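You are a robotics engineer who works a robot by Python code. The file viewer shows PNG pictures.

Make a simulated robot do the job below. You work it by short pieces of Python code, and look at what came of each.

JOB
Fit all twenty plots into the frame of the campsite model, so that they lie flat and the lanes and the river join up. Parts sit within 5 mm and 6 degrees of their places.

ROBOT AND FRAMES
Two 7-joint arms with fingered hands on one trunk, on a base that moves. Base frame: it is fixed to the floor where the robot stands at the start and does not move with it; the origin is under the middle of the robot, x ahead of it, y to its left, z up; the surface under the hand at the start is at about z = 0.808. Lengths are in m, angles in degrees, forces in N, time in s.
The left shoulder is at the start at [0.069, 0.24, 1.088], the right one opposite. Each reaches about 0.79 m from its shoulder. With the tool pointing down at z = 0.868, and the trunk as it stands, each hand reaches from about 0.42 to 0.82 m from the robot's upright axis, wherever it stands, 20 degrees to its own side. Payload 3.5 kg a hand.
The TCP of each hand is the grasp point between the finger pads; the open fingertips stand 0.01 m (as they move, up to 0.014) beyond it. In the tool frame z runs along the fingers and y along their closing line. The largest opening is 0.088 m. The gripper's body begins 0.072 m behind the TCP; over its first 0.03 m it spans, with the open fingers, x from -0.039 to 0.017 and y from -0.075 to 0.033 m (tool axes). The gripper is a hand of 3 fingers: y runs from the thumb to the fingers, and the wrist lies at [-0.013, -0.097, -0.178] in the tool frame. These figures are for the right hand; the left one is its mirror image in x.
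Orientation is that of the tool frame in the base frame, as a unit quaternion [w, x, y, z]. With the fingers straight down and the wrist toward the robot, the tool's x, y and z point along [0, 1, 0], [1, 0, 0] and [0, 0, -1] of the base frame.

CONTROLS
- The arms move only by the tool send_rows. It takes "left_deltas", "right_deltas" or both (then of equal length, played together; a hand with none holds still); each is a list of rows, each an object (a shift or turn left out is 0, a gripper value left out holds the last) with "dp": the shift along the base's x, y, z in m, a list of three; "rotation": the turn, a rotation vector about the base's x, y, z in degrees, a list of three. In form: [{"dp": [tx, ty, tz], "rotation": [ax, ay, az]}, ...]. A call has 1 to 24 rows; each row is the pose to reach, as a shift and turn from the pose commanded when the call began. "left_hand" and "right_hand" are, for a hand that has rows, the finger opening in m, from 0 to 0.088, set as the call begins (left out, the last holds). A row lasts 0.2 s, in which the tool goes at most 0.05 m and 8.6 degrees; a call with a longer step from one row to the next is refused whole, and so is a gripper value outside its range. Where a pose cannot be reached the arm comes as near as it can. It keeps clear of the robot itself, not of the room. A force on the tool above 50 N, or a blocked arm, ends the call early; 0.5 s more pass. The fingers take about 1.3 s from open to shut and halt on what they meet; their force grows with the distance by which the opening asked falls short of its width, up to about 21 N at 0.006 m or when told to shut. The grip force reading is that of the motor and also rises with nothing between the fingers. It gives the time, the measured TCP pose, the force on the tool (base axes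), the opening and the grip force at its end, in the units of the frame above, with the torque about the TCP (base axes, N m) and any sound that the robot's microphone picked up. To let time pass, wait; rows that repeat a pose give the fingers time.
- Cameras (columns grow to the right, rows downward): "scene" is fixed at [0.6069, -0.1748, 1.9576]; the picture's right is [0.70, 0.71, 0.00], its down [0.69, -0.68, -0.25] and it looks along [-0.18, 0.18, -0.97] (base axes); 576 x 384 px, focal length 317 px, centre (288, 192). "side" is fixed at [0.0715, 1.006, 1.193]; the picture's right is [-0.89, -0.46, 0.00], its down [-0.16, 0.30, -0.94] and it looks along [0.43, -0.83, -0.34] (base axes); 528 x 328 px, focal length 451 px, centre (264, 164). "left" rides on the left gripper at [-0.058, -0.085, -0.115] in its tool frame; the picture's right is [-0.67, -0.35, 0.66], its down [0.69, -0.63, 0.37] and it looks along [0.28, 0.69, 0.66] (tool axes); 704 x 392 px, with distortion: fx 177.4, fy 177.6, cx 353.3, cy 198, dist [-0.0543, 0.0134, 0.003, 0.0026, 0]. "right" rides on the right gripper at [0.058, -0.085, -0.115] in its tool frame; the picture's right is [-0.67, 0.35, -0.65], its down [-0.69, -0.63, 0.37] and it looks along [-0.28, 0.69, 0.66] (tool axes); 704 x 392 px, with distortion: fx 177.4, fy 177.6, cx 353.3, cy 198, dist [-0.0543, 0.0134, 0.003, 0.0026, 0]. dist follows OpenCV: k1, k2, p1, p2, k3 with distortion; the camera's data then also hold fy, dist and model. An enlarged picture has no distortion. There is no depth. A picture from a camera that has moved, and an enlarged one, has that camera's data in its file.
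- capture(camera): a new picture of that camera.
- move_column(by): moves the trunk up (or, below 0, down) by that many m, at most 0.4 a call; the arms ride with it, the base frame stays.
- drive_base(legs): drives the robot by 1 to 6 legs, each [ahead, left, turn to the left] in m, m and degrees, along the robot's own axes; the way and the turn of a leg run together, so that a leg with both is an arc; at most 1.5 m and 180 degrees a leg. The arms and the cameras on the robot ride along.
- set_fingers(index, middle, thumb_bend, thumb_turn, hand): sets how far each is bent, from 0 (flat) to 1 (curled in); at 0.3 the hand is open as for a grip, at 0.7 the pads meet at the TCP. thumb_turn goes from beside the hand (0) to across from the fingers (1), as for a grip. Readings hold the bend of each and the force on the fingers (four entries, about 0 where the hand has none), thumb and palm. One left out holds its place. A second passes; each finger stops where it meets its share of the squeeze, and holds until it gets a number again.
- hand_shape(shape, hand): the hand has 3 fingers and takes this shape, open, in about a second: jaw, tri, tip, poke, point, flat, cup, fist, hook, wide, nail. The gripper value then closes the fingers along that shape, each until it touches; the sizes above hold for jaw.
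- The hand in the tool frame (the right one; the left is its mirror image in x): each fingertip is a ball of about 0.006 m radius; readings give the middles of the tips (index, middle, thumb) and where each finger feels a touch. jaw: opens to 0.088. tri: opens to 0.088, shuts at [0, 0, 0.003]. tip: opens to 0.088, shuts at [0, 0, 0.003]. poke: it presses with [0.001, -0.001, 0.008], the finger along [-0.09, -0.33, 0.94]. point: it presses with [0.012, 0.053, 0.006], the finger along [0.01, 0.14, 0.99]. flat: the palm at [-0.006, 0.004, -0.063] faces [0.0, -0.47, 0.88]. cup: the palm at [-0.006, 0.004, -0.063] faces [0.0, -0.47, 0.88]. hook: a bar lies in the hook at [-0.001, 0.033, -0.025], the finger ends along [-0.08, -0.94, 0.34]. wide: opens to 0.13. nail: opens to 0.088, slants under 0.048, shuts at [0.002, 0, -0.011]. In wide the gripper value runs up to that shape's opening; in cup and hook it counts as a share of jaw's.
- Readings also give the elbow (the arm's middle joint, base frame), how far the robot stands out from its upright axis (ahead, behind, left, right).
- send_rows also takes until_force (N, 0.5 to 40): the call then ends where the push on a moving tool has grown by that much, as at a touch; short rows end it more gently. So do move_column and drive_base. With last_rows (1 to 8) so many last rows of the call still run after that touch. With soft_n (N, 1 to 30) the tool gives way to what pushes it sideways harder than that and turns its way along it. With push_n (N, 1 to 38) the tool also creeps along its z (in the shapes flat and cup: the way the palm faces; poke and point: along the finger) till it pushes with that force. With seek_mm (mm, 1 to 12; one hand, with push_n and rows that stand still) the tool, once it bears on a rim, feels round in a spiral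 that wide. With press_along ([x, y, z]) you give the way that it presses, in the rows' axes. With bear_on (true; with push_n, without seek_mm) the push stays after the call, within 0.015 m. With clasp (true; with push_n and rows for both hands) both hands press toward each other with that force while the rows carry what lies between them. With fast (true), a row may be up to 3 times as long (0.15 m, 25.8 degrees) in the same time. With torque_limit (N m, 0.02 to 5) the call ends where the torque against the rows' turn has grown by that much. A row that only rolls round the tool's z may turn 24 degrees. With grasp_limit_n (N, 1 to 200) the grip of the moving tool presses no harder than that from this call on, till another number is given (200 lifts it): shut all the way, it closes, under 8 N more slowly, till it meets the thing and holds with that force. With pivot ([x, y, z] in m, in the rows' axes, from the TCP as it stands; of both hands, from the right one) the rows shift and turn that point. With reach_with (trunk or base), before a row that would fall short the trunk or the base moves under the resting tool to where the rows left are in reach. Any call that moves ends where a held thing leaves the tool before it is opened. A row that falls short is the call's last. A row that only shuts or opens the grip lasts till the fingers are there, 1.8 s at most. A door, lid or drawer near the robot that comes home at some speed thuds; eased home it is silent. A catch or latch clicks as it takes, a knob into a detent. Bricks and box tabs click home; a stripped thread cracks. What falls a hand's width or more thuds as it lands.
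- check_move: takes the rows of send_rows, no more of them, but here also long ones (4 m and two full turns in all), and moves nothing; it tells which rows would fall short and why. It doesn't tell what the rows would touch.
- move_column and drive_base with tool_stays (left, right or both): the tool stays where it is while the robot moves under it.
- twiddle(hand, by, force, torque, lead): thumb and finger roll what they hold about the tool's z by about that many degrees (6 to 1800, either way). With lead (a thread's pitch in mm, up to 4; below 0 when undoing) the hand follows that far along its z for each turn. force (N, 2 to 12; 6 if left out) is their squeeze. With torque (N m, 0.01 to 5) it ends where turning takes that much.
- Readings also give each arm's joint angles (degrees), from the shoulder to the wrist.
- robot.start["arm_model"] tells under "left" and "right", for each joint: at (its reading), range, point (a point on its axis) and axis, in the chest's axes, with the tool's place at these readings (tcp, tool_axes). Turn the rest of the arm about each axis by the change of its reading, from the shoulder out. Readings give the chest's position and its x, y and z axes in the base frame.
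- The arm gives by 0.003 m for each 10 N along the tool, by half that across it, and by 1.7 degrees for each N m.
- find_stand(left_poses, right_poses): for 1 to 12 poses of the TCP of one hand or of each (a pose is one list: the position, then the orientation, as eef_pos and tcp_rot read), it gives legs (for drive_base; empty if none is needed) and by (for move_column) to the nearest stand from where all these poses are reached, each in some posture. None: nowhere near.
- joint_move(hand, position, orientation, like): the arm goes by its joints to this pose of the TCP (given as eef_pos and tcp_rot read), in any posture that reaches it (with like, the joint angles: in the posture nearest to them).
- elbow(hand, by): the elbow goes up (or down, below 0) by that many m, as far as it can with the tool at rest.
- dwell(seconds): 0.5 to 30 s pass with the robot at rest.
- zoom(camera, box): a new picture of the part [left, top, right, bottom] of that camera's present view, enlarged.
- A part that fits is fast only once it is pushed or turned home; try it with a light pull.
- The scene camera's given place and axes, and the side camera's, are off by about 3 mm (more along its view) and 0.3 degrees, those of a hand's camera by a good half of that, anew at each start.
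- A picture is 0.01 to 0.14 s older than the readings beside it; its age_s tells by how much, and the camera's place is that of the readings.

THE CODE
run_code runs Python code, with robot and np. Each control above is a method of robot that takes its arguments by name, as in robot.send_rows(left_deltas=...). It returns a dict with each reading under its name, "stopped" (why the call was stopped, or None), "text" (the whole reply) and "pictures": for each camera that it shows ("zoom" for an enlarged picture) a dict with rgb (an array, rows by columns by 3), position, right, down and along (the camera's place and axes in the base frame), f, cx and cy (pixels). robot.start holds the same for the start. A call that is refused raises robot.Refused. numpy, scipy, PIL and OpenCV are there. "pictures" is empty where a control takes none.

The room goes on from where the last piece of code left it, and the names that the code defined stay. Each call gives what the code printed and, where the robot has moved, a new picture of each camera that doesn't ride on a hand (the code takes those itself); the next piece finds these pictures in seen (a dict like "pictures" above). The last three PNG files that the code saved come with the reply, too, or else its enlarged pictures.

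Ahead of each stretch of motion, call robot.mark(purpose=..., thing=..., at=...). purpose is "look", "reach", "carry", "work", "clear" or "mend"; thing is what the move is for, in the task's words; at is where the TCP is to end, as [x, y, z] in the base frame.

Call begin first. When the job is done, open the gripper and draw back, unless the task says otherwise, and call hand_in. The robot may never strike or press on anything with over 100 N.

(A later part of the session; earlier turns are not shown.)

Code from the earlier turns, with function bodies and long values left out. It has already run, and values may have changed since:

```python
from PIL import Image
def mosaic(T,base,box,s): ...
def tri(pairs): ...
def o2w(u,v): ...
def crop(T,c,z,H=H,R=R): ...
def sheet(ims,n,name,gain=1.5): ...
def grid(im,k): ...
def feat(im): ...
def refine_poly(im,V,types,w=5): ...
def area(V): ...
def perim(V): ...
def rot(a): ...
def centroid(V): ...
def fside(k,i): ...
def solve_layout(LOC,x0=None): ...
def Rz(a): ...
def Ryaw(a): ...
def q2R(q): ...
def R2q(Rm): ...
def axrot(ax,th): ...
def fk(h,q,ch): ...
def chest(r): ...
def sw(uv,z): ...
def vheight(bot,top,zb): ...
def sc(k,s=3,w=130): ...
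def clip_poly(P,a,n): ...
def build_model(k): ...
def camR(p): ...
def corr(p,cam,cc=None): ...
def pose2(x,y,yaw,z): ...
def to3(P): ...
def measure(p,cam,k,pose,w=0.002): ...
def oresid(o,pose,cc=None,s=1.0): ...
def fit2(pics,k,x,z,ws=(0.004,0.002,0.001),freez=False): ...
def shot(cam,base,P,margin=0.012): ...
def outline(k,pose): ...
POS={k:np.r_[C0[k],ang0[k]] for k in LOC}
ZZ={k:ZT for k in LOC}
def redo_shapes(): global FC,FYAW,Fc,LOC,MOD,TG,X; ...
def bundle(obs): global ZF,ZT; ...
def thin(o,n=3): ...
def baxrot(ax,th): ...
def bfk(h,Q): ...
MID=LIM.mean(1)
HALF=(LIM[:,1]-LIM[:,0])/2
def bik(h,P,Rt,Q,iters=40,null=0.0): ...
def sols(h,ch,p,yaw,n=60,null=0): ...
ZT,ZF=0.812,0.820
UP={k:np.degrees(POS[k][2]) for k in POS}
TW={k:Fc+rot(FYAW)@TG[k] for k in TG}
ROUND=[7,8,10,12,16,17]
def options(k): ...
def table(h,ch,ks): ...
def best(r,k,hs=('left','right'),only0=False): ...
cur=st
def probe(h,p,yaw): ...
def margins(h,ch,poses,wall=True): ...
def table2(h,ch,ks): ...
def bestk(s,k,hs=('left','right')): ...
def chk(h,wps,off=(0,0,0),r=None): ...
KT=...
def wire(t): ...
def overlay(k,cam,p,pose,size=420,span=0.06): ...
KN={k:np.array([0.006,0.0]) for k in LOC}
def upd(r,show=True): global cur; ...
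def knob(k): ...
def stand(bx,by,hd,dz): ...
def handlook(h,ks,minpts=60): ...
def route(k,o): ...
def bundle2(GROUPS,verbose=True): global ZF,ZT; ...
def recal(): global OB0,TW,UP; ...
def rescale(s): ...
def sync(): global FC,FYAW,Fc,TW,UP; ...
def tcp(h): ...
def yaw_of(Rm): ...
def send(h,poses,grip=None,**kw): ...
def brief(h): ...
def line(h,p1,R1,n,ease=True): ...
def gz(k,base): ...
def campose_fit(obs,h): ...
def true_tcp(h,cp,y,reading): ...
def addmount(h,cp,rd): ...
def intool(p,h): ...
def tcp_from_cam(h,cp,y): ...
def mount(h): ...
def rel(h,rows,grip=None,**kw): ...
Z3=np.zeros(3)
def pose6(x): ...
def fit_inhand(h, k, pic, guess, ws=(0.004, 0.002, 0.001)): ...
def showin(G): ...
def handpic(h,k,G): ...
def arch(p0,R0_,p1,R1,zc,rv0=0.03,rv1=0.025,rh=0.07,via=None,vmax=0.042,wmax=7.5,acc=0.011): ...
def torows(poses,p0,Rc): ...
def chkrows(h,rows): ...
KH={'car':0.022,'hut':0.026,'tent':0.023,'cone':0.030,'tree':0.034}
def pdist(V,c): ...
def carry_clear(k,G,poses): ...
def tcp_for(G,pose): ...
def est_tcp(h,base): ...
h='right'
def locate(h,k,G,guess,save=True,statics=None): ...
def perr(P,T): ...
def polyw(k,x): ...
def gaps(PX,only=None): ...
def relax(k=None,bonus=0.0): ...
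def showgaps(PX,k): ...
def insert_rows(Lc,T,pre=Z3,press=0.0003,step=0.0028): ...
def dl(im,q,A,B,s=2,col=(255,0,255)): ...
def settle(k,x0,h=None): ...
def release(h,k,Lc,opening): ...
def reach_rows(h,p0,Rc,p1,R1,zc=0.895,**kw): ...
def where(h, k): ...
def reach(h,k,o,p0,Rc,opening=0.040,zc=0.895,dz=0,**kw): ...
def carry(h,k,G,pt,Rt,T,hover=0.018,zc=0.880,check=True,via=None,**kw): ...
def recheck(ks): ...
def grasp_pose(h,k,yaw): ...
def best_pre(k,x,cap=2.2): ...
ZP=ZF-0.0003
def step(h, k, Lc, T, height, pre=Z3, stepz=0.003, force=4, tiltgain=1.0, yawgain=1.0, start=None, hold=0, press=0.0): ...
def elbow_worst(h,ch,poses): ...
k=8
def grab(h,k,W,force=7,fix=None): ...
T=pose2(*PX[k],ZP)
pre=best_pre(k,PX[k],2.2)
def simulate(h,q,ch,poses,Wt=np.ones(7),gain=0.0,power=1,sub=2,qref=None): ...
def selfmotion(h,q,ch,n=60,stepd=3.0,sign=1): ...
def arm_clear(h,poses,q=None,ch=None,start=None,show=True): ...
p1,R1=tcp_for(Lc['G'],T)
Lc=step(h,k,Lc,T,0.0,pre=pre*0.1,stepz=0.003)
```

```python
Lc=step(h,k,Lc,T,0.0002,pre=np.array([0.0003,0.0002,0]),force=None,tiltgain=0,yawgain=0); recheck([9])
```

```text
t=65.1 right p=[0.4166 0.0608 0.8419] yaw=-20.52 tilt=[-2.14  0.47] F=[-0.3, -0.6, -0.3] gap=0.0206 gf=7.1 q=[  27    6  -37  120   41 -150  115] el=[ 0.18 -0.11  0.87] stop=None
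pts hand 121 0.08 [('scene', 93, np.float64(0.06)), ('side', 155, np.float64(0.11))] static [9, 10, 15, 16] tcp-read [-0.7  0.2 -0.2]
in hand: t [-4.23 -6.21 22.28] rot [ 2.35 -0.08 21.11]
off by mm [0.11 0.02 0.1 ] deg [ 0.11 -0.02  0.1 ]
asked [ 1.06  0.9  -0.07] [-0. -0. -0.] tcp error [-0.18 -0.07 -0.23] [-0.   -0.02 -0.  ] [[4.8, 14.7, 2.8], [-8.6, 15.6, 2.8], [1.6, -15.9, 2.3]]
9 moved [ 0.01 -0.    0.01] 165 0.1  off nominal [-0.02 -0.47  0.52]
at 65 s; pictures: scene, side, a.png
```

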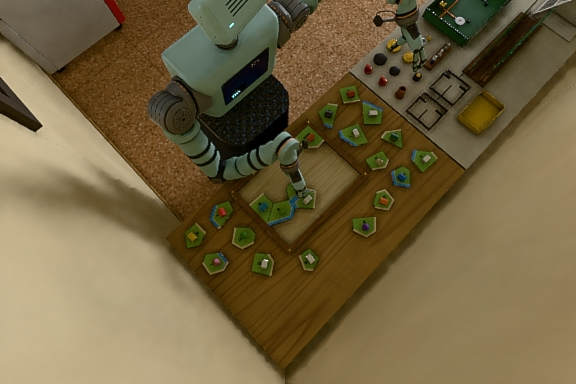

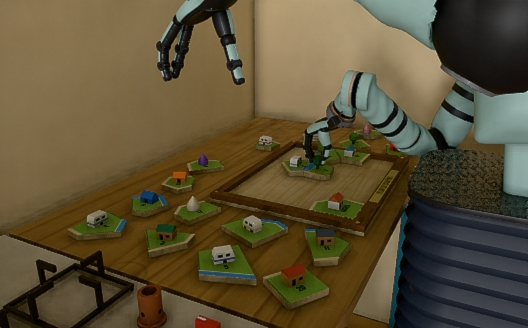

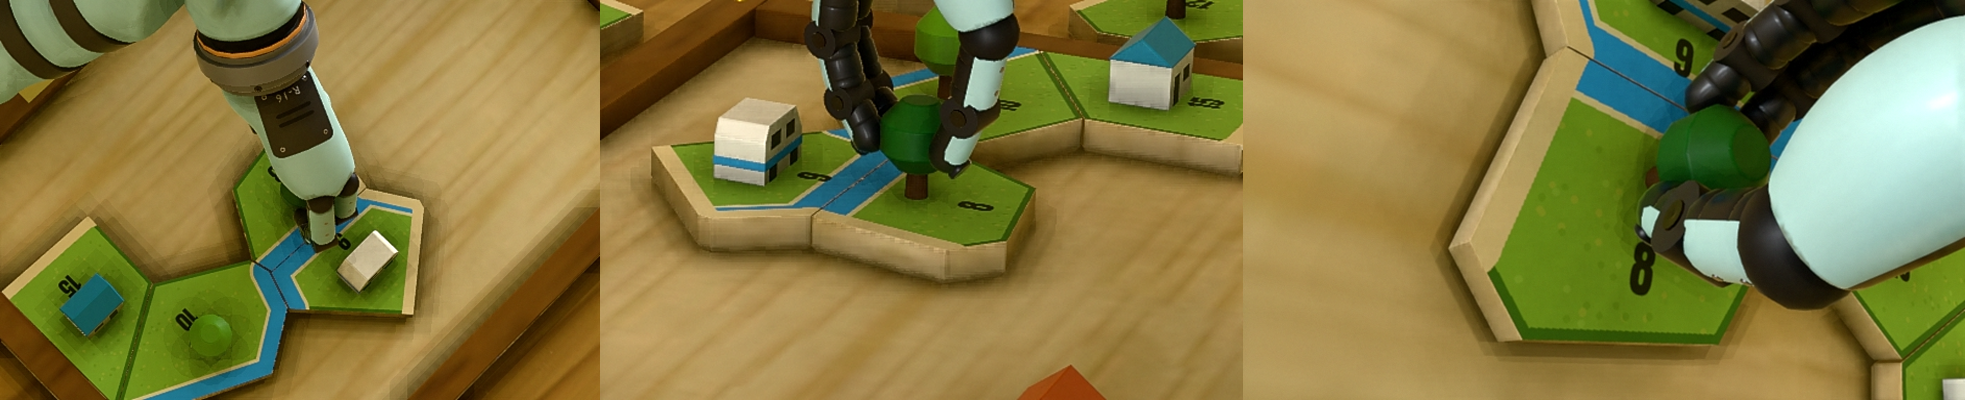

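```python
release(h,k,Lc,0.040)
Lc8=Lc
def options(k): return [-90,-75,-60,-45,-30,-15,0,30,60,90] if k in ROUND else [0,-90,90]
res={}
for bx in (-0.14,-0.10,-0.06,-0.02):
  for by in (0.14,0.18,0.22,0.26):
      for dz in (0.05,0.09,0.13):
        c2=stand(bx,by,0,dz); res[(bx,by,dz)]={'left':table2('left',c2,[1,5,11,17,20]),'right':table2('right',c2,[2,7,12,14,18,19])}
def summ(s):
    r=res[s]; out={}
    for k_ in (14,19,12,2,7): out[k_]=max((int(v.min()),o) for (kk,o),v in r['right'].items() if kk==k_ and (k_ in ROUND or o==0))
    out[18]=(int(r['right'][(18,0)][1]),0)
    o2={k_:max((int(v.min()-(0 if o==0 or k_ in ROUND else 5)),o) for (kk,o),v in r['left'].items() if kk==k_) for k_ in (1,5,11,17,20)}
    return out,o2
for s in sorted(res,key=lambda s:-sum(sorted(v[0] for v in summ(s)[0].values())[:3]))[:12]: print(s,*summ(s))
```

```text
t=66.5 right p=[0.4166 0.0609 0.8417] yaw=-20.52 tilt=[-2.14  0.47] F=[-0.3, -0.4, 0.6] gap=0.0395 gf=0.0 q=[  27    6  -37  120   41 -150  115] el=[ 0.18 -0.11  0.87] stop=None
shift on release [ 0.02 -0.04 -0.06] 100 0.05 off target [ 0.13 -0.01  0.04]
gaps of 8 {9: [0.49, 0.66], 10: [1.01, 1.26]} | later {}
(-0.06, 0.18, 0.13) {14: (30, 0), 19: (19, 0), 12: (29, 30), 2: (25, 0), 7: (7, -75), 18: (30, 0)} {1: (27, 0), 5: (-50, 0), 11: (28, 0), 17: (30, -15), 20: (6, -90)}
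(-0.1, 0.18, 0.09) {14: (30, 0), 19: (17, 0), 12: (27, -15), 2: (25, 0), 7: (7, -75), 18: (29, 0)} {1: (24, 0), 5: (-50, 0), 11: (27, 0), 17: (30, -15), 20: (10, -90)}
(-0.14, 0.18, 0.05) {14: (26, 0), 19: (16, 0), 12: (27, -15), 2: (25, 0), 7: (7, -75), 18: (29, 0)} {1: (18, 0), 5: (-50, 0), 11: (26, 0), 17: (30, -15), 20: (12, -90)}
(-0.14, 0.14, 0.05) {14: (22, 0), 19: (18, 0), 12: (29, 30), 2: (24, 0), 7: (5, -75), 18: (30, 0)} {1: (23, 0), 5: (-50, 0), 11: (28, 0), 17: (30, -15), 20: (15, -90)}
(-0.1, 0.14, 0.09) {14: (29, 0), 19: (18, 0), 12: (29, 30), 2: (21, 0), 7: (4, -75), 18: (30, 0)} {1: (26, 0), 5: (-50, 0), 11: (28, 0), 17: (30, 0), 20: (19, -90)}
(-0.06, 0.22, 0.13) {14: (30, 0), 19: (11, 0), 12: (30, -30), 2: (25, 0), 7: (7, -75), 18: (28, 0)} {1: (22, 0), 5: (-50, 0), 11: (28, 0), 17: (28, -30), 20: (-50, 0)}
(-0.06, 0.14, 0.13) {14: (30, 0), 19: (20, 0), 12: (29, 30), 2: (19, 0), 7: (3, -75), 18: (30, 0)} {1: (30, 0), 5: (-50, 0), 11: (30, 0), 17: (30, 0), 20: (15, -90)}
(-0.02, 0.18, 0.13) {14: (25, 0), 19: (13, 0), 12: (29, 30), 2: (24, 0), 7: (5, -75), 18: (23, 0)} {1: (26, 0), 5: (-50, 0), 11: (22, 0), 17: (30, -30), 20: (8, -90)}
(-0.02, 0.22, 0.13) {14: (24, 0), 19: (13, 0), 12: (29, 30), 2: (25, 0), 7: (7, -75), 18: (21, 0)} {1: (25, -90), 5: (-50, 0), 11: (21, 0), 17: (30, -45), 20: (-1, -90)}
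(-0.02, 0.26, 0.13) {14: (25, 0), 19: (13, 0), 12: (30, -30), 2: (25, 0), 7: (7, -75), 18: (20, 0)} {1: (22, -90), 5: (-50, 0), 11: (21, 0), 17: (24, -60), 20: (-50, 0)}
(-0.1, 0.22, 0.09) {14: (30, 0), 19: (5, 0), 12: (27, -15), 2: (25, 0), 7: (7, -75), 18: (26, 0)} {1: (21, 0), 5: (-50, 0), 11: (26, 0), 17: (26, -15), 20: (-3, -90)}
(-0.06, 0.18, 0.09) {14: (23, 0), 19: (10, 0), 12: (29, 30), 2: (25, 0), 7: (4, -75), 18: (21, 0)} {1: (25, -90), 5: (-50, 0), 11: (19, 0), 17: (30, -15), 20: (13, -90)}
at 67 s; pictures: scene, side, 639_zoom.png
```

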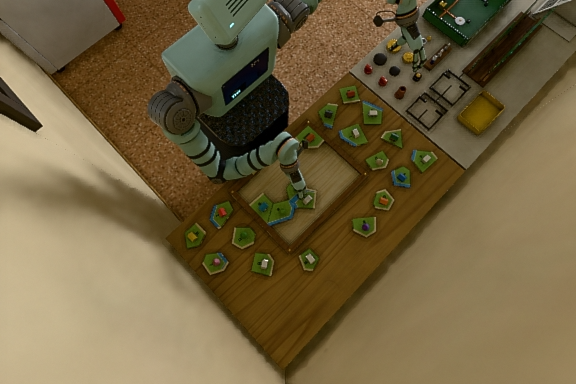

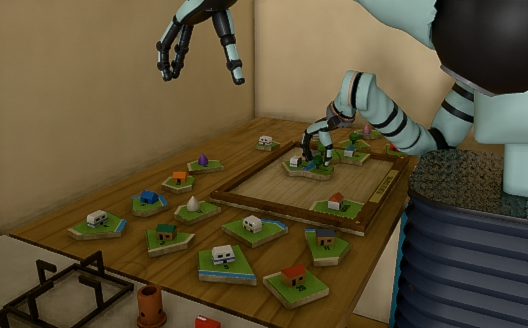

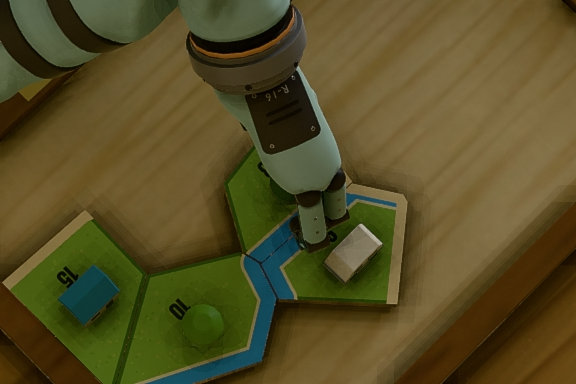

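```python
k=18; p1,R1=grasp_pose(h,k,UP[k]); rows,poses=reach_rows(h,Lc['pt'],Lc['Rt'],p1,R1,0.895)
c,mj,q1=arm_clear(h,poses); print(len(rows),chkrows(h,rows))
pm=np.array([0.50,0.0,0.90]); ps2=arch(p1,R1,pm,Ryaw(0),0.90); c,mj,q2=arm_clear(h,ps2,q=q1,start=(p1,R1))
c2=stand(-0.06,0.18,0,0.13)
pm2=pm+[-0.06,0.04,0.08]; Q,err,pts=bik(h,(c2[1].T@(pm2-c2[0]))[None],(c2[1].T@Ryaw(0))[None],q2[None]); print(Q.round(),(pts[0,3]@c2[1].T+c2[0]).round(2))
def simseq(h,q,c2,start,seq):
    for k_,o,what in seq:
        if what in('both','pick'):
            g=grasp_pose(h,k_,UP[k_]+o); print(k_,o,'pick ',end=' '); _,_,q=arm_clear(h,arch(*start,*g,0.895),q=q,ch=c2,start=start); start=g
        if what in('both','place'):
            g=(np.r_[TW[k_]+KN[k_],gz(k_,ZF)],Ryaw(o)); print(k_,o,'place',end=' '); _,_,q=arm_clear(h,arch(*start,*g,0.90),q=q,ch=c2,start=start); start=g
    return q,start
simseq(h,Q[0],c2,(pm2,Ryaw(0)),[(18,0,'place'),(14,0,'both'),(19,0,'both'),(7,-70,'both'),(12,-20,'both'),(2,0,'both')]);
```

```text
arm: table 0.011 wall 0.128 knobs 0.024 joints 6 end [  64   27  -12   35  101 -103  -51] [ 0.34 -0.17  1.03]
20 OK
arm: table 0.066 wall 0.123 knobs 0.035 joints 26 end [  39   27  -25  118   62 -126   88] [ 0.24 -0.2   0.93]
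[[  38.   27.  -27.  110.   59. -119.   83.]] [ 0.17 -0.16  1.02]
18 0 place arm: table 0.147 wall 0.176 knobs 0.152 joints 24 end [ 20  30 -44 113  33 -96  84] [ 0.08 -0.19  0.98]
14 0 pick  arm: table 0.143 wall 0.140 knobs 0.117 joints 17 end [   0   31    7  102   37 -122  126] [-0.02 -0.22  0.97]
14 0 place arm: table 0.148 wall 0.137 knobs 0.124 joints 19 end [ 18  35 -36 110  36 -87  74] [ 0.07 -0.21  0.99]
19 0 pick  arm: table 0.153 wall 0.087 knobs 0.123 joints 28 end [ 42  41 -22  42  96 -62 -36] [ 0.18 -0.22  1.07]
19 0 place arm: table 0.160 wall 0.067 knobs 0.129 joints 13 end [ 10  41 -41 124  32 -92  84] [ 0.03 -0.24  0.99]
7 -70 pick  arm: table 0.150 wall 0.019 knobs 0.114 joints 13 end [ 12  63 -22  77  78 -43   9] [ 0.03 -0.32  1.09]
7 -70 place arm: table 0.131 wall 0.021 knobs 0.121 joints 8 end [  44   -6  -35   60   39 -139  162] [0.17 0.02 1.02]
12 -20 pick  arm: table 0.136 wall 0.033 knobs 0.126 joints 9 end [ 29  64 -41  75 123 -60 -50] [ 0.1  -0.31  1.11]
12 -20 place arm: table 0.142 wall 0.033 knobs 0.128 joints 27 end [  42   10  -61   92   43 -123  130] [ 0.17 -0.06  1.  ]
2 0 pick  arm: table 0.142 wall 0.007 knobs 0.116 joints 16 end [ 28  82 -64  96 140 -43 -77] [ 0.05 -0.35  1.18]
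2 0 place arm: table 0.157 wall 0.008 knobs 0.120 joints 23 end [ 62  19 -73  66  47 -71  93] [ 0.25 -0.08  1.09]
at 67 s; pictures: scene, side
```

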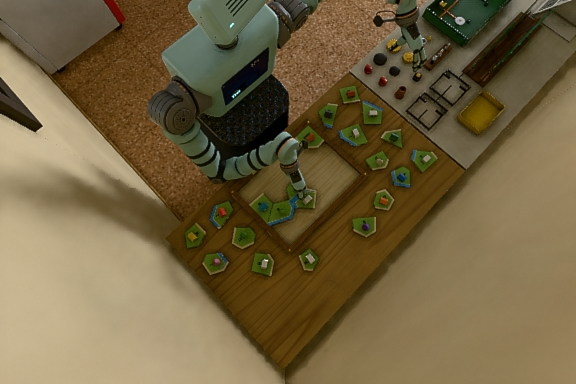

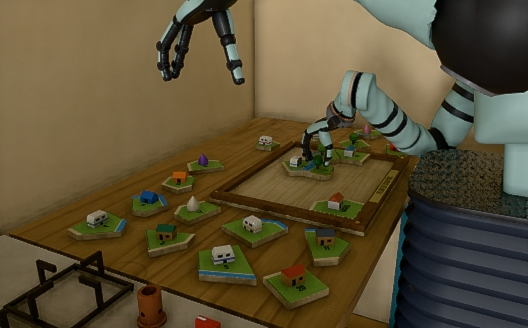

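```python
def reach(h,k,o,p0,Rc,opening=0.040,zc=0.895,dz=0,minclear=0.01,**kw):
    p1,R1=grasp_pose(h,k,np.degrees(POS[k][2])+o); p1=p1+[0,0,dz]; rows,poses=reach_rows(h,p0,Rc,p1,R1,zc,**kw)
    if len(rows)>24: print('too many rows',len(rows)); return None
    c=chkrows(h,rows); cl,mj,q=arm_clear(h,poses)
    if c!='OK' or cl<minclear: print(c); return None
    robot.mark(purpose='reach',thing=f'plot {k}',at=[float(v) for v in p1])
    rel(h,rows,grip=opening); pt,Rt=where(h,k); print('tcp off plan',((pt-p1)*1000).round(2))
    return pt,Rt,p1,R1
W=reach(h,18,0,Lc['pt'],Lc['Rt'],opening=None)
```

```text
arm: table 0.011 wall 0.128 knobs 0.024 joints 6 end [  64   27  -12   35  101 -103  -51] [ 0.34 -0.17  1.03]
t=71.5 right p=[ 0.6234 -0.0838  0.8266] yaw=82.78 tilt=[-0.13 -0.22] F=[-0.2, -0.4, 0.1] gap=0.0402 gf=0.0 q=[  63   28  -13   37  102 -103  -50] el=[ 0.33 -0.18  1.03] stop=None
seen [(18, 79), (9, 93), (16, 170)] knob foot in tool [-1.9 -3.  13.4] yaw diff 0.12
tcp off plan [ 0.26  1.45 -0.1 ]
at 72 s; pictures: scene, side, b.png
```

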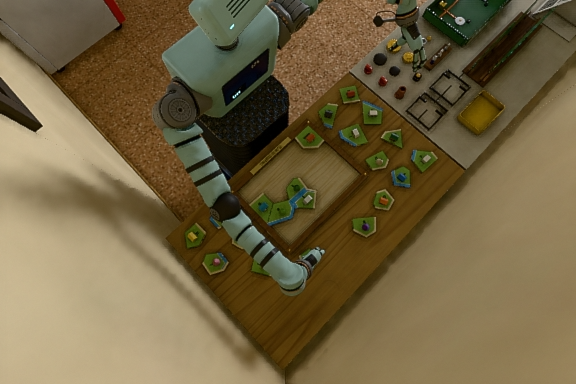

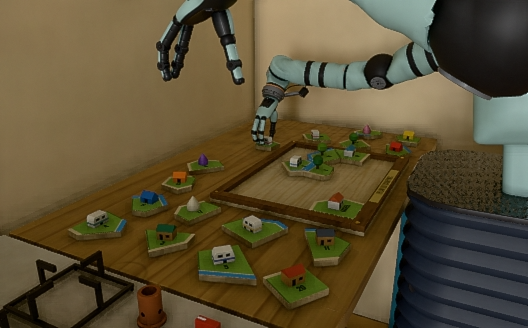

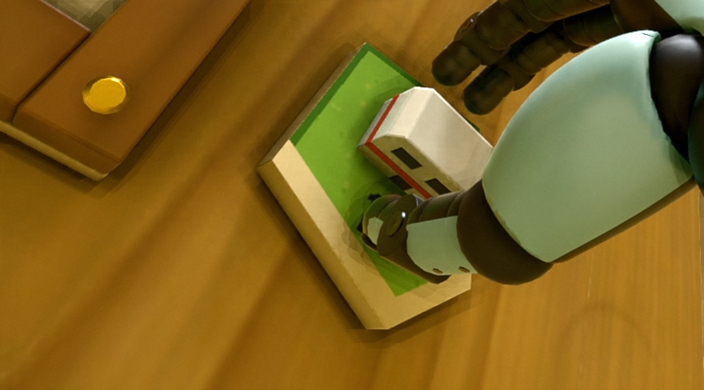

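```python
def grab(h,k,W,force=200,opening=0.0,fix=None):
    pt,Rt=W[:2]
    if fix is not None: rel(h,[(fix,Z3)]); pt=pt+fix
    rel(h,[(Z3,Z3)],grip=opening,grasp_limit_n=force)
    print(cur[h+'_fingertips'],cur.get(h+'_touch'),cur[h+'_finger forces'])
    Pp=pose2(*POS[k],ZZ[k]); G=(Rt.T@Pp[0],(Pp[1]-pt)@Rt); showin(G)
    pic,base=handpic(h,k,G); G,n,e=fit_inhand(h,k,pic,G); showin(G); print(n,round(e,3))
    Image.fromarray(np.clip(pic['rgb']*1.5,0,255).astype(np.uint8)).save('b.png')
    return G,pt,Rt
def inhand(h,k,G):
    pic,base=handpic(h,k,G); G,n,e=fit_inhand(h,k,pic,G); showin(G); print(n,(np.array(cur[h+'_fingertips'])*1000).round(1).tolist(),cur[h+'_finger forces']); return G,base
G,pt,Rt=grab(h,k,W,opening=0.0135)
if cur['right_finger forces'][4]>3:
    pm=np.array([0.50,-0.02,0.895]); poses=arch(pt,Rt,pm,Ryaw(0),0.895); rows=torows(poses,pt,Rt); c=chkrows(h,rows); print(c,carry_clear(k,G,poses)); cl,_,_=arm_clear(h,poses)
    if c=='OK' and cl>0.01:
        robot.mark(purpose='carry',thing='plot 18',at=[float(v) for v in (*(TW[18]+KN[18]),0.833)])
        rel(h,rows); G,base=inhand(h,k,G)
```

```text
t=73.0 right p=[ 0.6233 -0.084   0.8263] yaw=82.78 tilt=[-0.13 -0.22] F=[0.1, 0.1, -0.4] gap=0.0168 gf=16.9 q=[  63   28  -13   37  102 -103  -50] el=[ 0.33 -0.18  1.03] stop=None
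[[0.0057, 0.0134, 0.0033], [-0.0088, 0.0139, 0.0028], [0.0004, -0.0125, 0.0016]] [[0.0052, 0.009, 0.0024], [-0.0101, 0.0102, 0.0029], [0.0012, -0.0078, 0.002]] [10.5, 4.8, 0.1, 0.1, 15.4, 0.0]
in hand: t [-1.88 -8.96 13.41] rot [ 0.1  -0.08 -0.12]
in hand: t [-1.72 -6.72 12.55] rot [0.54 0.8  0.75]
114 0.021
OK (np.float64(0.016), 10)
arm: table 0.069 wall 0.111 knobs 0.042 joints 26 end [  38   31  -24  118   62 -123   86] [ 0.24 -0.22  0.93]
t=76.7 right p=[ 0.4996 -0.0209  0.8954] yaw=0.16 tilt=[ 0.   -0.16] F=[-0.9, -0.4, -1.4] gap=0.0162 gf=8.0 q=[  38   30  -23  119   62 -123   85] el=[ 0.24 -0.22  0.93] stop=None
in hand: t [-1.67 -7.43 13.27] rot [1.02 1.1  0.16]
117 [[4.8, 12.2, 3.2], [-9.1, 13.6, 2.6], [1.0, -13.5, 1.4]] [4.7, 2.1, 0.0, 0.0, 6.8, 0.0]
at 77 s; pictures: scene, side, b.png
```

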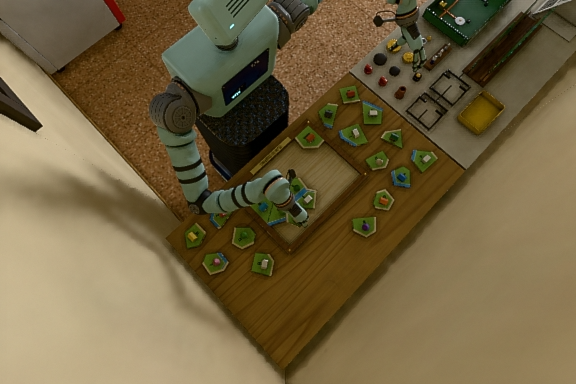

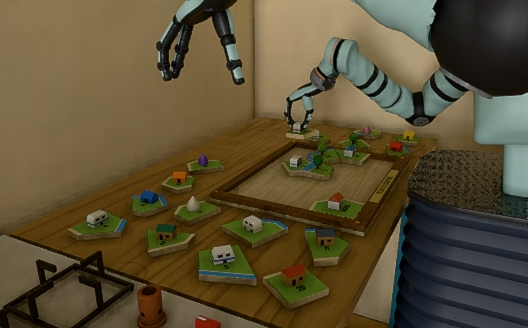

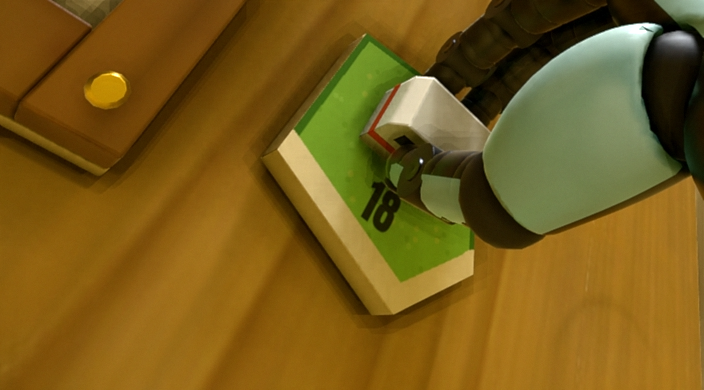

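```python
upd(robot.move_column(by=0.08),False); brief(h); G,base=inhand(h,k,G)
upd(robot.drive_base(legs=[[-0.06,0.07,0]]),False); brief(h); print(cur['robot x, y, heading'],cur['chest position'],cur['chest axes'][0]); G,base=inhand(h,k,G)
recheck([8,9,10,15])
```

```text
t=78.2 right p=[ 0.4991 -0.0218  0.9751] yaw=-0.16 tilt=[-0.08 -0.08] F=[0.3, 0.0, -0.4] gap=0.0162 gf=9.0 q=[  34   24  -20  112   56 -120   77] el=[ 0.22 -0.19  1.  ] stop=None
in hand: t [-1.68 -7.41 13.26] rot [1.06 1.17 0.14]
117 [[4.8, 12.2, 3.2], [-9.1, 13.6, 2.6], [1.0, -13.5, 1.4]] [4.7, 2.1, 0.1, 0.0, 6.8, 0.0]
t=79.9 right p=[0.4407 0.0524 0.9767] yaw=-0.08 tilt=[-0.08 -0.24] F=[-0.3, -0.8, -0.7] gap=0.0161 gf=9.0 q=[  34   24  -20  112   56 -120   77] el=[ 0.16 -0.12  1.  ] stop=None
[-0.0607, 0.2085, 0.2] [-0.0693, 0.2126, 1.2305] [0.9981, 0.0029, -0.0608]
in hand: t [-2.   -7.35 13.23] rot [1.14 1.33 1.02]
116 [[4.8, 12.2, 3.2], [-8.9, 14.8, 3.2], [-0.4, -12.9, 1.6]] [4.6, 2.5, 0.1, 0.0, 7.1, 0.1]
8 moved [ 0.02 -0.01 -0.01] 91 0.05  off nominal [0.33 0.04 0.38]
9 moved [ 0.01 -0.01 -0.14] 155 0.1  off nominal [-0.01 -0.48  0.37]
10 moved [ 0. -0. -0.] 235 0.07  off nominal [-0.59 -0.23  0.35]
15 moved [-0.01  0.04 -0.04] 253 0.08  off nominal [-0.26 -0.17  0.37]
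at 80 s; pictures: scene, side, 665_zoom.png, 666_zoom.png, 667_zoom.png
```

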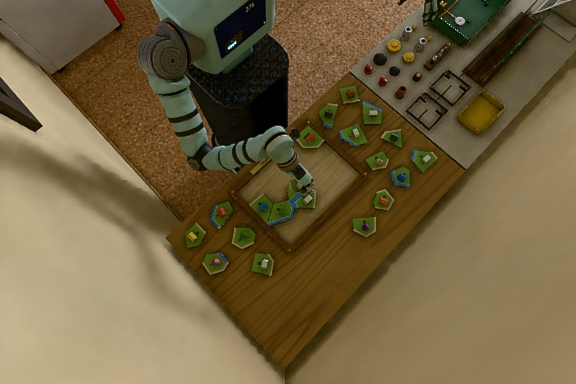

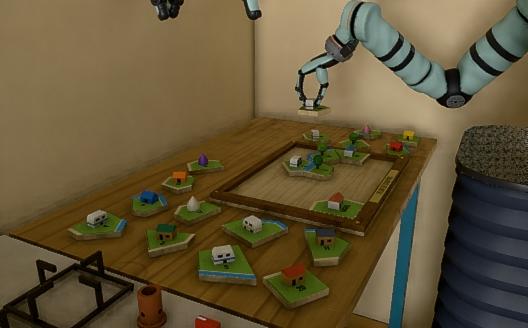

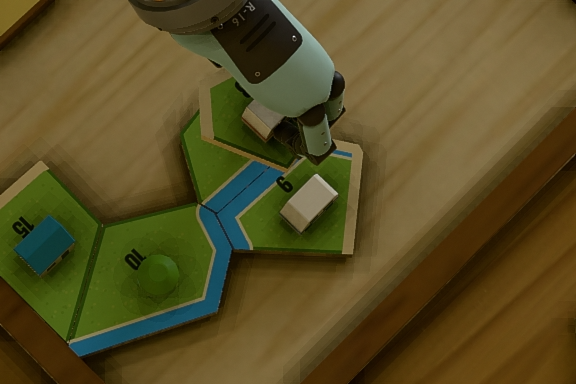

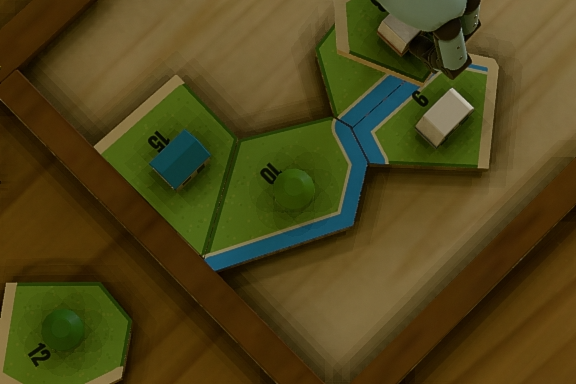

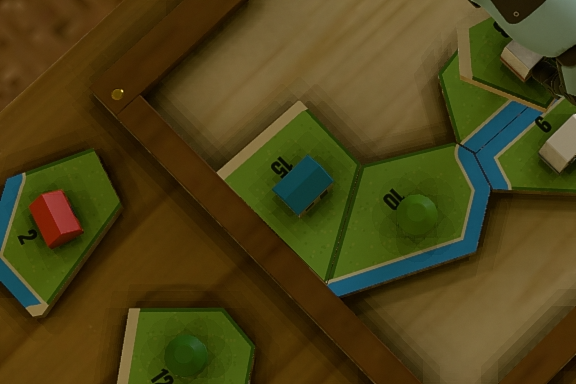

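```python
def carry(h,k,G,pt,Rt,T,hover=0.026,zc=0.880,via=None,minclear=0.01,**kw):
    p1,R1=tcp_for(G,(T[0],T[1]+[0,0,hover])); poses=arch(pt,Rt,p1,R1,zc+G[1][2],via=via); rows=torows(poses,pt,Rt)
    if len(rows)>24: print('too many rows',len(rows)); return None
    cl=carry_clear(k,G,poses); c=chkrows(h,rows+[(rows[-1][0]-[0,0,hover],rows[-1][1])][:24-len(rows)]); print(len(rows),'rows, clearance',cl,c)
    ca,_,_=arm_clear(h,poses+[(p1-[0,0,hover],R1)])
    if c!='OK' or cl[0]<0.003 or ca<minclear: return None
    robot.mark(purpose='carry',thing=f'plot {k}',at=[float(v) for v in p1-[0,0,hover]])
    rel(h,rows,**kw); Lc=locate(h,k,G,None); showin(Lc['G']); perr(Lc['P'],T); print('tcp off plan',((Lc['pt']-p1)*1000).round(2),(np.array(cur[h+'_fingertips'])*1000).round(1).tolist(),cur[h+'_finger forces']); return Lc
PX=relax(k); showgaps(PX,k); T=pose2(*PX[k],ZP); pre=best_pre(k,PX[k],2.2)
pe,Re=est_tcp(h,base); Lc=carry(h,k,G,pe,Re,(T[0],T[1]+pre*1.3),hover=0.017)
```

```text
gaps of 18 {8: [1.14, 0.86]} | later {13: [0.85, 0.83], 14: [0.73, 0.8], 17: [0.81, 0.87], 19: [1.21, 1.29]}
pre [-1.25 -0.75  0.  ] clearance 2.21
8 rows, clearance (np.float64(0.0221), 8) OK
arm: table 0.142 wall 0.203 knobs 0.156 joints 22 end [ 14  30 -36 116  29 -94  77] [ 0.05 -0.16  0.97]
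t=82.6 right p=[0.3543 0.0519 0.8488] yaw=-0.64 tilt=[-1.14 -1.13] F=[-0.7, -0.5, -0.6] gap=0.0161 gf=9.1 q=[ 14  29 -35 118  32 -98  77] el=[ 0.05 -0.16  0.97] stop=None
pts hand 116 0.04 [('scene', 70, np.float64(0.07)), ('side', 127, np.float64(0.05))] static [9, 15] tcp-read [-0.1 -0.5 -0.5]
in hand: t [-1.91 -7.1  13.65] rot [0.5  1.08 0.37]
off by mm [ 1.43 -0.56 14.98] deg [-0.6  -0.12 -0.52]
tcp off plan [ 1.2  -0.62 -1.62] [[4.8, 12.2, 3.2], [-8.9, 14.8, 3.2], [-0.4, -12.9, 1.6]] [4.8, 1.7, 0.0, 0.1, 6.7, 0.0]
at 83 s; pictures: scene, side, a.png
```

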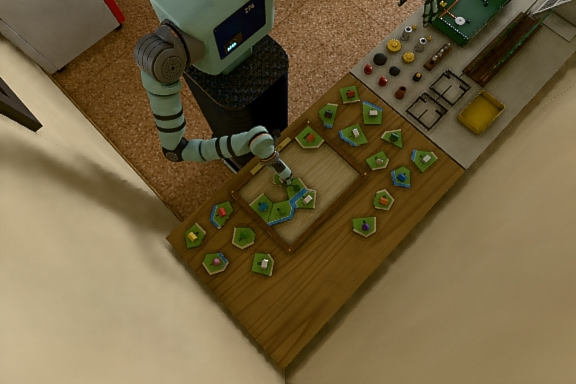

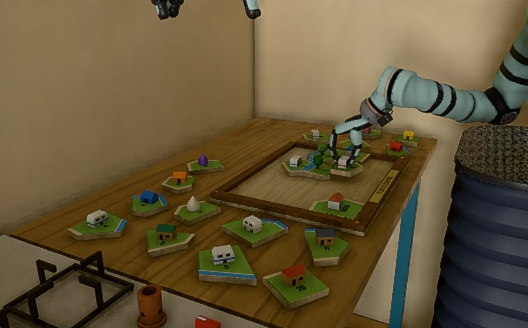

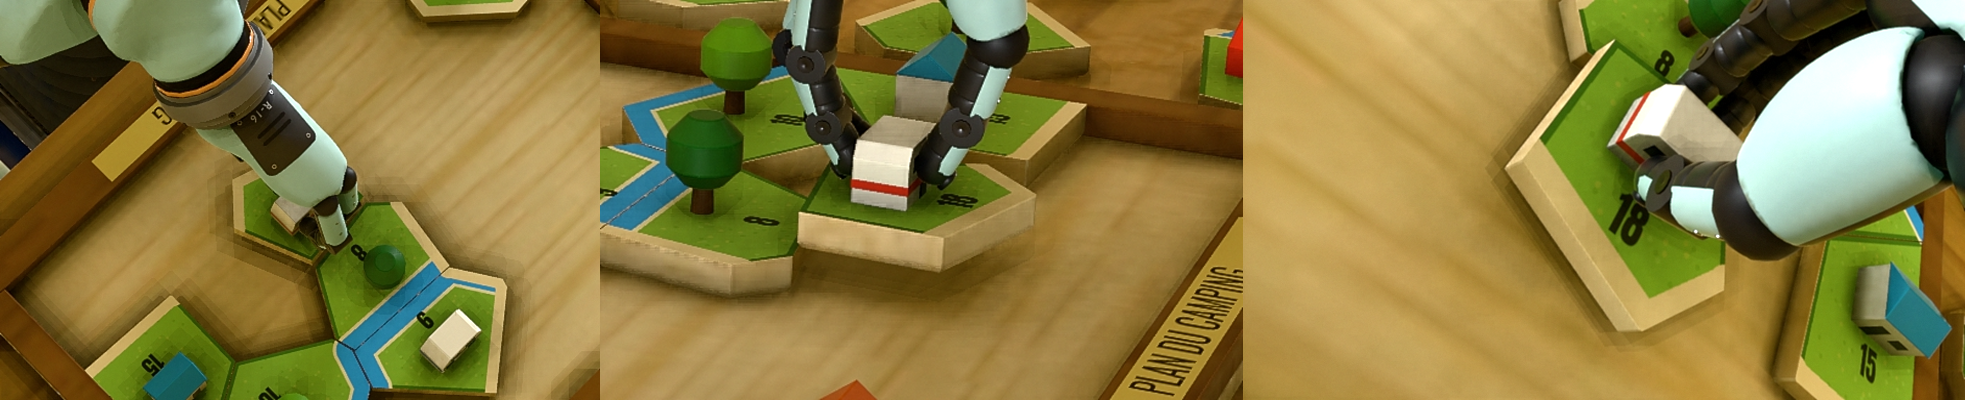

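```python
Lc=step(h,k,Lc,T,0.0,start=np.array([-0.0013,0,0]),hold=1,stepz=0.003); print(cur[h+'_finger forces']); recheck([8])
```

```text
t=84.1 right p=[0.353  0.053  0.8346] yaw=-0.24 tilt=[-0.41 -1.05] F=[0.3, 0.1, -0.1] gap=0.0162 gf=9.2 q=[ 14  30 -36 116  30 -94  76] el=[ 0.05 -0.16  0.97] stop=None
pts hand 116 0.06 [('scene', 70, np.float64(0.07)), ('side', 128, np.float64(0.07))] static [8, 9, 10, 15] tcp-read [ 0.3  0.4 -1. ]
in hand: t [-2.04 -7.06 13.66] rot [0.4  0.77 1.43]
off by mm [-0.78 -0.53  0.35] deg [-0.02 -0.28  1.01]
asked [  0.21   1.45 -14.98] [0.6  0.12 0.52] tcp error [-0.81 -0.43  0.37] [ 0.09  0.02 -0.05] [[4.8, 12.2, 3.2], [-8.9, 14.8, 3.2], [-0.4, -12.9, 1.6]]
[5.6, 2.1, 0.1, 0.0, 7.6, 0.0]
8 moved [-0.05 -0.11  0.17] 175 0.09  off nominal [ 0.28 -0.07  0.55]
at 84 s; pictures: scene, side, a.png
```

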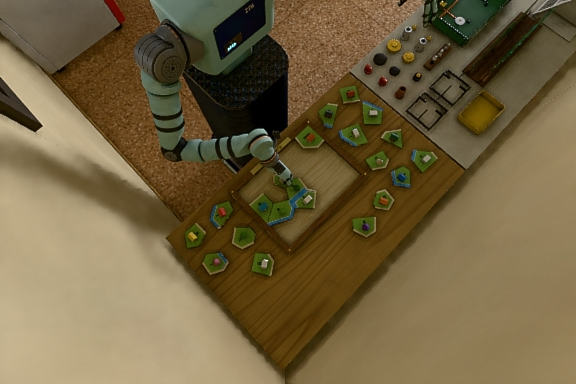

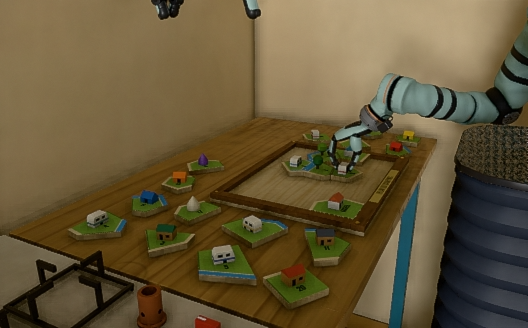

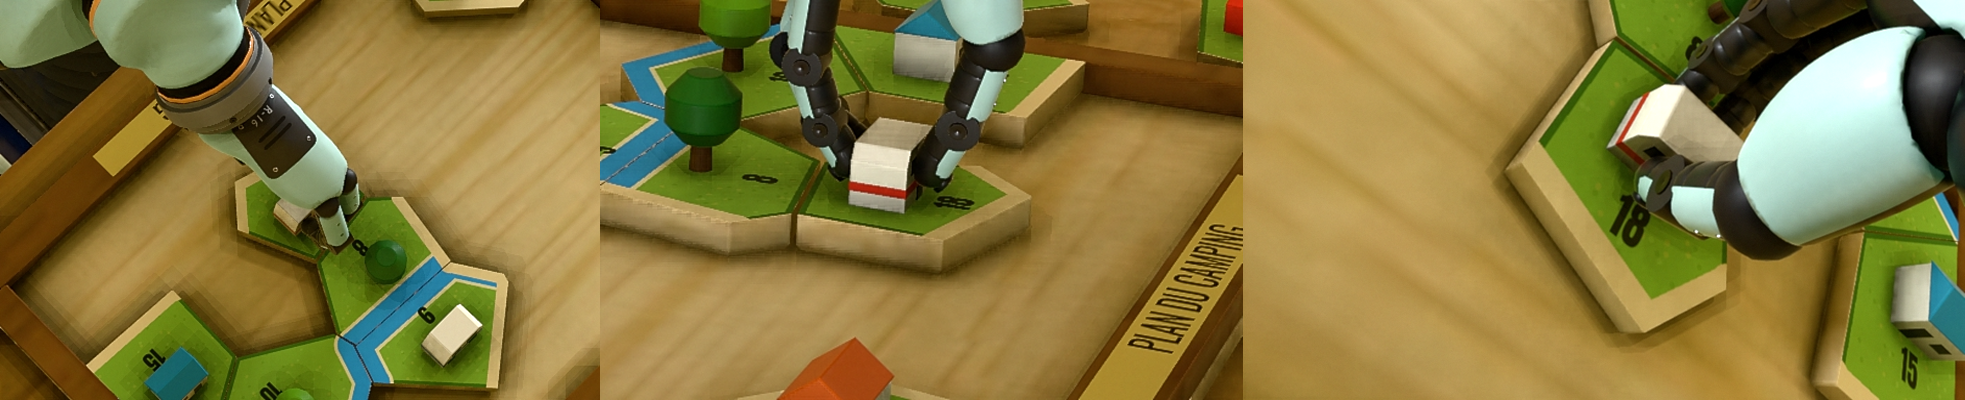

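```python
PX=relax(k,bonus=0.5); T=pose2(*PX[k],ZP); showgaps(PX,k)
Lc=step(h,k,Lc,T,0.0002,pre=np.array([0.0001,0.0002,0]),force=None,tiltgain=0,yawgain=1.2); recheck([8])
```

```text
gaps of 18 {8: [0.98, 0.54]} | later {13: [0.84, 0.81], 14: [0.74, 0.79], 17: [0.91, 0.95], 19: [1.34, 1.43]}
t=84.7 right p=[0.3549 0.0531 0.8343] yaw=-1.62 tilt=[-0.58 -0.88] F=[0.4, -1.0, 1.2] gap=0.0162 gf=9.9 q=[ 14  29 -36 116  30 -95  77] el=[ 0.05 -0.15  0.97] stop=None
pts hand 116 0.06 [('scene', 69, np.float64(0.07)), ('side', 128, np.float64(0.07))] static [8, 9, 10, 15] tcp-read [-1.1  0.5 -0.6]
in hand: t [-2.31 -7.04 13.53] rot [0.37 0.72 2.22]
off by mm [-0.    0.19  0.22] deg [-0.17 -0.2   0.5 ]
asked [ 1.08  0.6  -0.15] [ 0.    0.   -1.23] tcp error [-0.08  0.28 -0.14] [-0.12  0.12 -0.09] [[5.0, 11.7, 3.8], [-8.9, 14.8, 3.2], [-0.4, -12.9, 1.6]]
8 moved [-0.01 -0.01  0.03] 159 0.08  off nominal [ 0.27 -0.08  0.58]
at 85 s; pictures: scene, side, a.png
```

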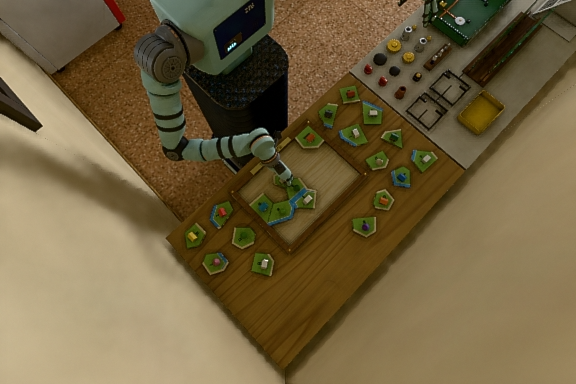

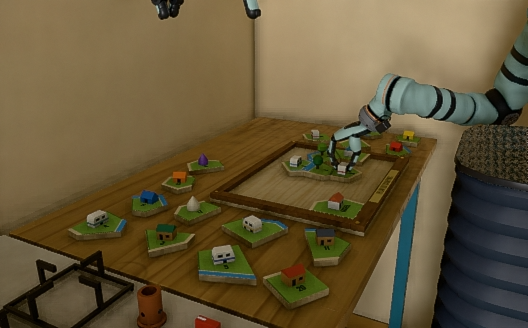

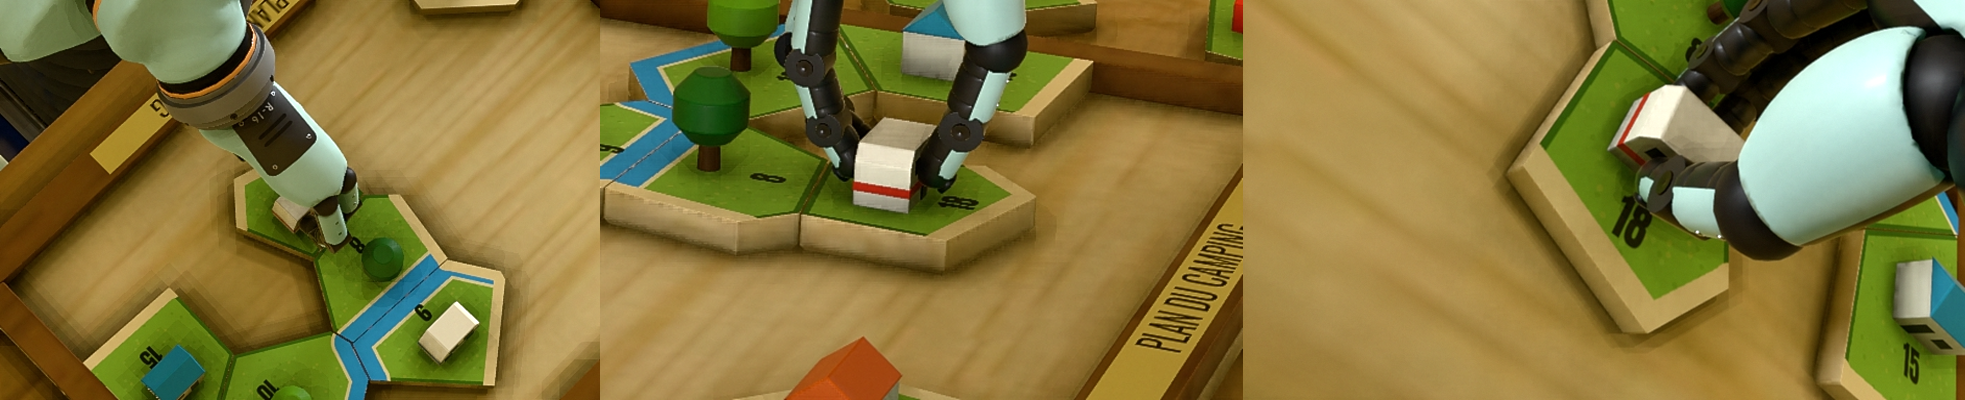

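```python
release(h,k,Lc,0.036)
k=14; W=reach(h,k,0,Lc['pt'],Lc['Rt'],opening=0.040)
```

```text
t=86.0 right p=[0.3549 0.053  0.8339] yaw=-1.62 tilt=[-0.5  -0.97] F=[-0.6, 0.0, 0.3] gap=0.0355 gf=0.1 q=[ 14  29 -36 116  30 -95  77] el=[ 0.05 -0.15  0.97] stop=None
shift on release [-0.06 -0.03  0.08] 69 0.08 off target [-0.06  0.17  0.58]
gaps of 18 {8: [0.78, 0.81]} | later {}
arm: table 0.143 wall 0.139 knobs 0.119 joints 15 end [   0   28   15  100   31 -116  114] [-0.02 -0.18  0.97]
t=90.3 right p=[ 0.278  -0.3335  0.8236] yaw=-89.88 tilt=[-0.46  0.11] F=[-0.6, 0.0, -0.7] gap=0.0395 gf=0.1 q=[   0   28   15   99   30 -116  115] el=[-0.02 -0.18  0.97] stop=None
seen [(14, 127), (7, 103)] knob foot in tool [-1.2 -3.3 10.4] yaw diff 0.15
tcp off plan [-0.78 -1.65 -0.4 ]
at 90 s; pictures: scene, side, b.png
```

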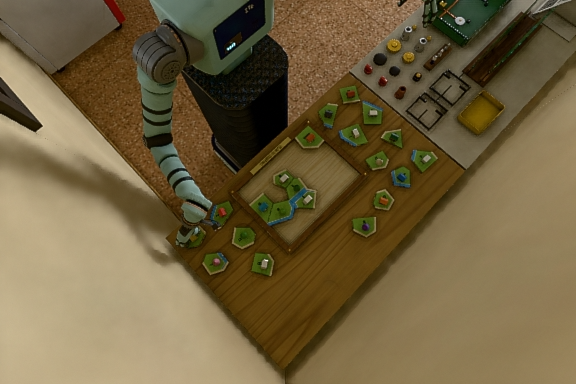

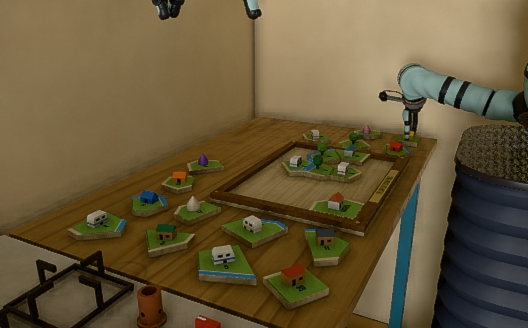

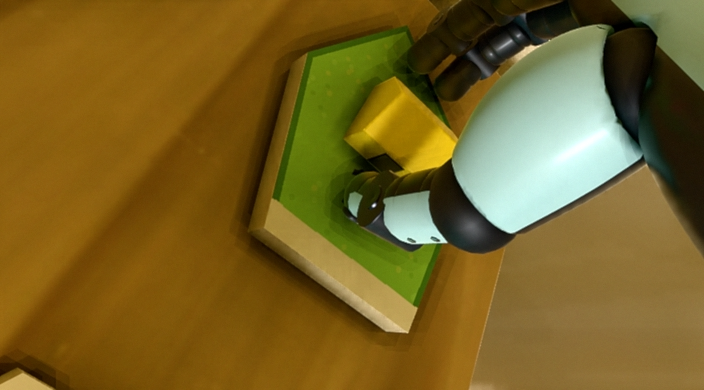

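```python
recheck([8,10,15,18]); PX=relax(k); showgaps(PX,k); T=pose2(*PX[k],ZP); pre=best_pre(k,PX[k],1.6)
G,pt,Rt=grab(h,k,W,force=6)
if cur['right_finger forces'][4]>3: Lc=carry(h,k,G,pt,Rt,(T[0],T[1]+pre),hover=0.026)
```

```text
8 moved [ 0.02 -0.01 -0.05] 193 0.07  off nominal [ 0.29 -0.09  0.53]
10 moved [ 0. -0. -0.] 235 0.07  off nominal [-0.58 -0.23  0.35]
15 moved [ 0.01 -0.01 -0.02] 253 0.09  off nominal [-0.26 -0.18  0.35]
18 moved [ 0.21  0.06 -0.26] 174 0.06  off nominal [0.52 0.46 0.43]
gaps of 14 {8: [0.67, 0.59], 10: [0.31, 0.48], 18: [0.73, 1.06], 15: [1.24, 1.18]} | later {19: [0.45, 0.33]}
pre [-0.75 -0.25  0.  ] clearance 0.67
t=91.8 right p=[ 0.278  -0.3335  0.8237] yaw=-89.88 tilt=[-0.46  0.11] F=[-0.3, -0.3, 0.4] gap=0.0189 gf=6.0 q=[   0   28   15   99   30 -116  115] el=[-0.02 -0.18  0.97] stop=None
[[0.0045, 0.0136, 0.003], [-0.0095, 0.0128, 0.0029], [-0.0003, -0.018, 0.0022]] [[0.0048, 0.0104, 0.0032], [-0.0095, 0.0095, 0.0026], [-0.0002, -0.0131, 0.0017]] [1.5, 1.9, 0.1, 0.0, 3.4, 0.0]
in hand: t [-1.21 -9.26 10.31] rot [-0.02  0.57 -0.15]
in hand: t [-1.17 -8.19 11.04] rot [-1.79  0.68 -2.45]
146 0.043
18 rows, clearance (np.float64(0.0101), 18) OK
arm: table 0.147 wall 0.138 knobs 0.124 joints 20 end [ 11  34 -26 111  37 -81  59] [ 0.04 -0.19  0.98]
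t=95.7 right p=[ 0.3804 -0.0037  0.8565] yaw=2.91 tilt=[ 1.62 -0.12] F=[0.8, -0.9, -0.7] gap=0.0166 gf=6.0 q=[ 12  34 -23 115  42 -88  61] el=[ 0.05 -0.19  0.98] stop=None
pts hand 147 0.19 [('scene', 102, np.float64(0.17)), ('side', 112, np.float64(0.13))] static [18, 8, 9, 15] tcp-read [-0.9 -0.9 -0.5]
in hand: t [-0.64 -8.55 10.59] rot [-0.47  0.23 -1.9 ]
off by mm [-0.14  0.75 25.68] deg [1.42 0.11 0.7 ]
tcp off plan [ 0.35  0.26 -0.86] [[4.5, 13.6, 3.0], [-9.5, 12.8, 2.9], [-0.1, -16.6, 2.7]] [2.5, 2.9, 0.0, 0.0, 5.3, 0.0]
at 96 s; pictures: scene, side, b.png, a.png
```

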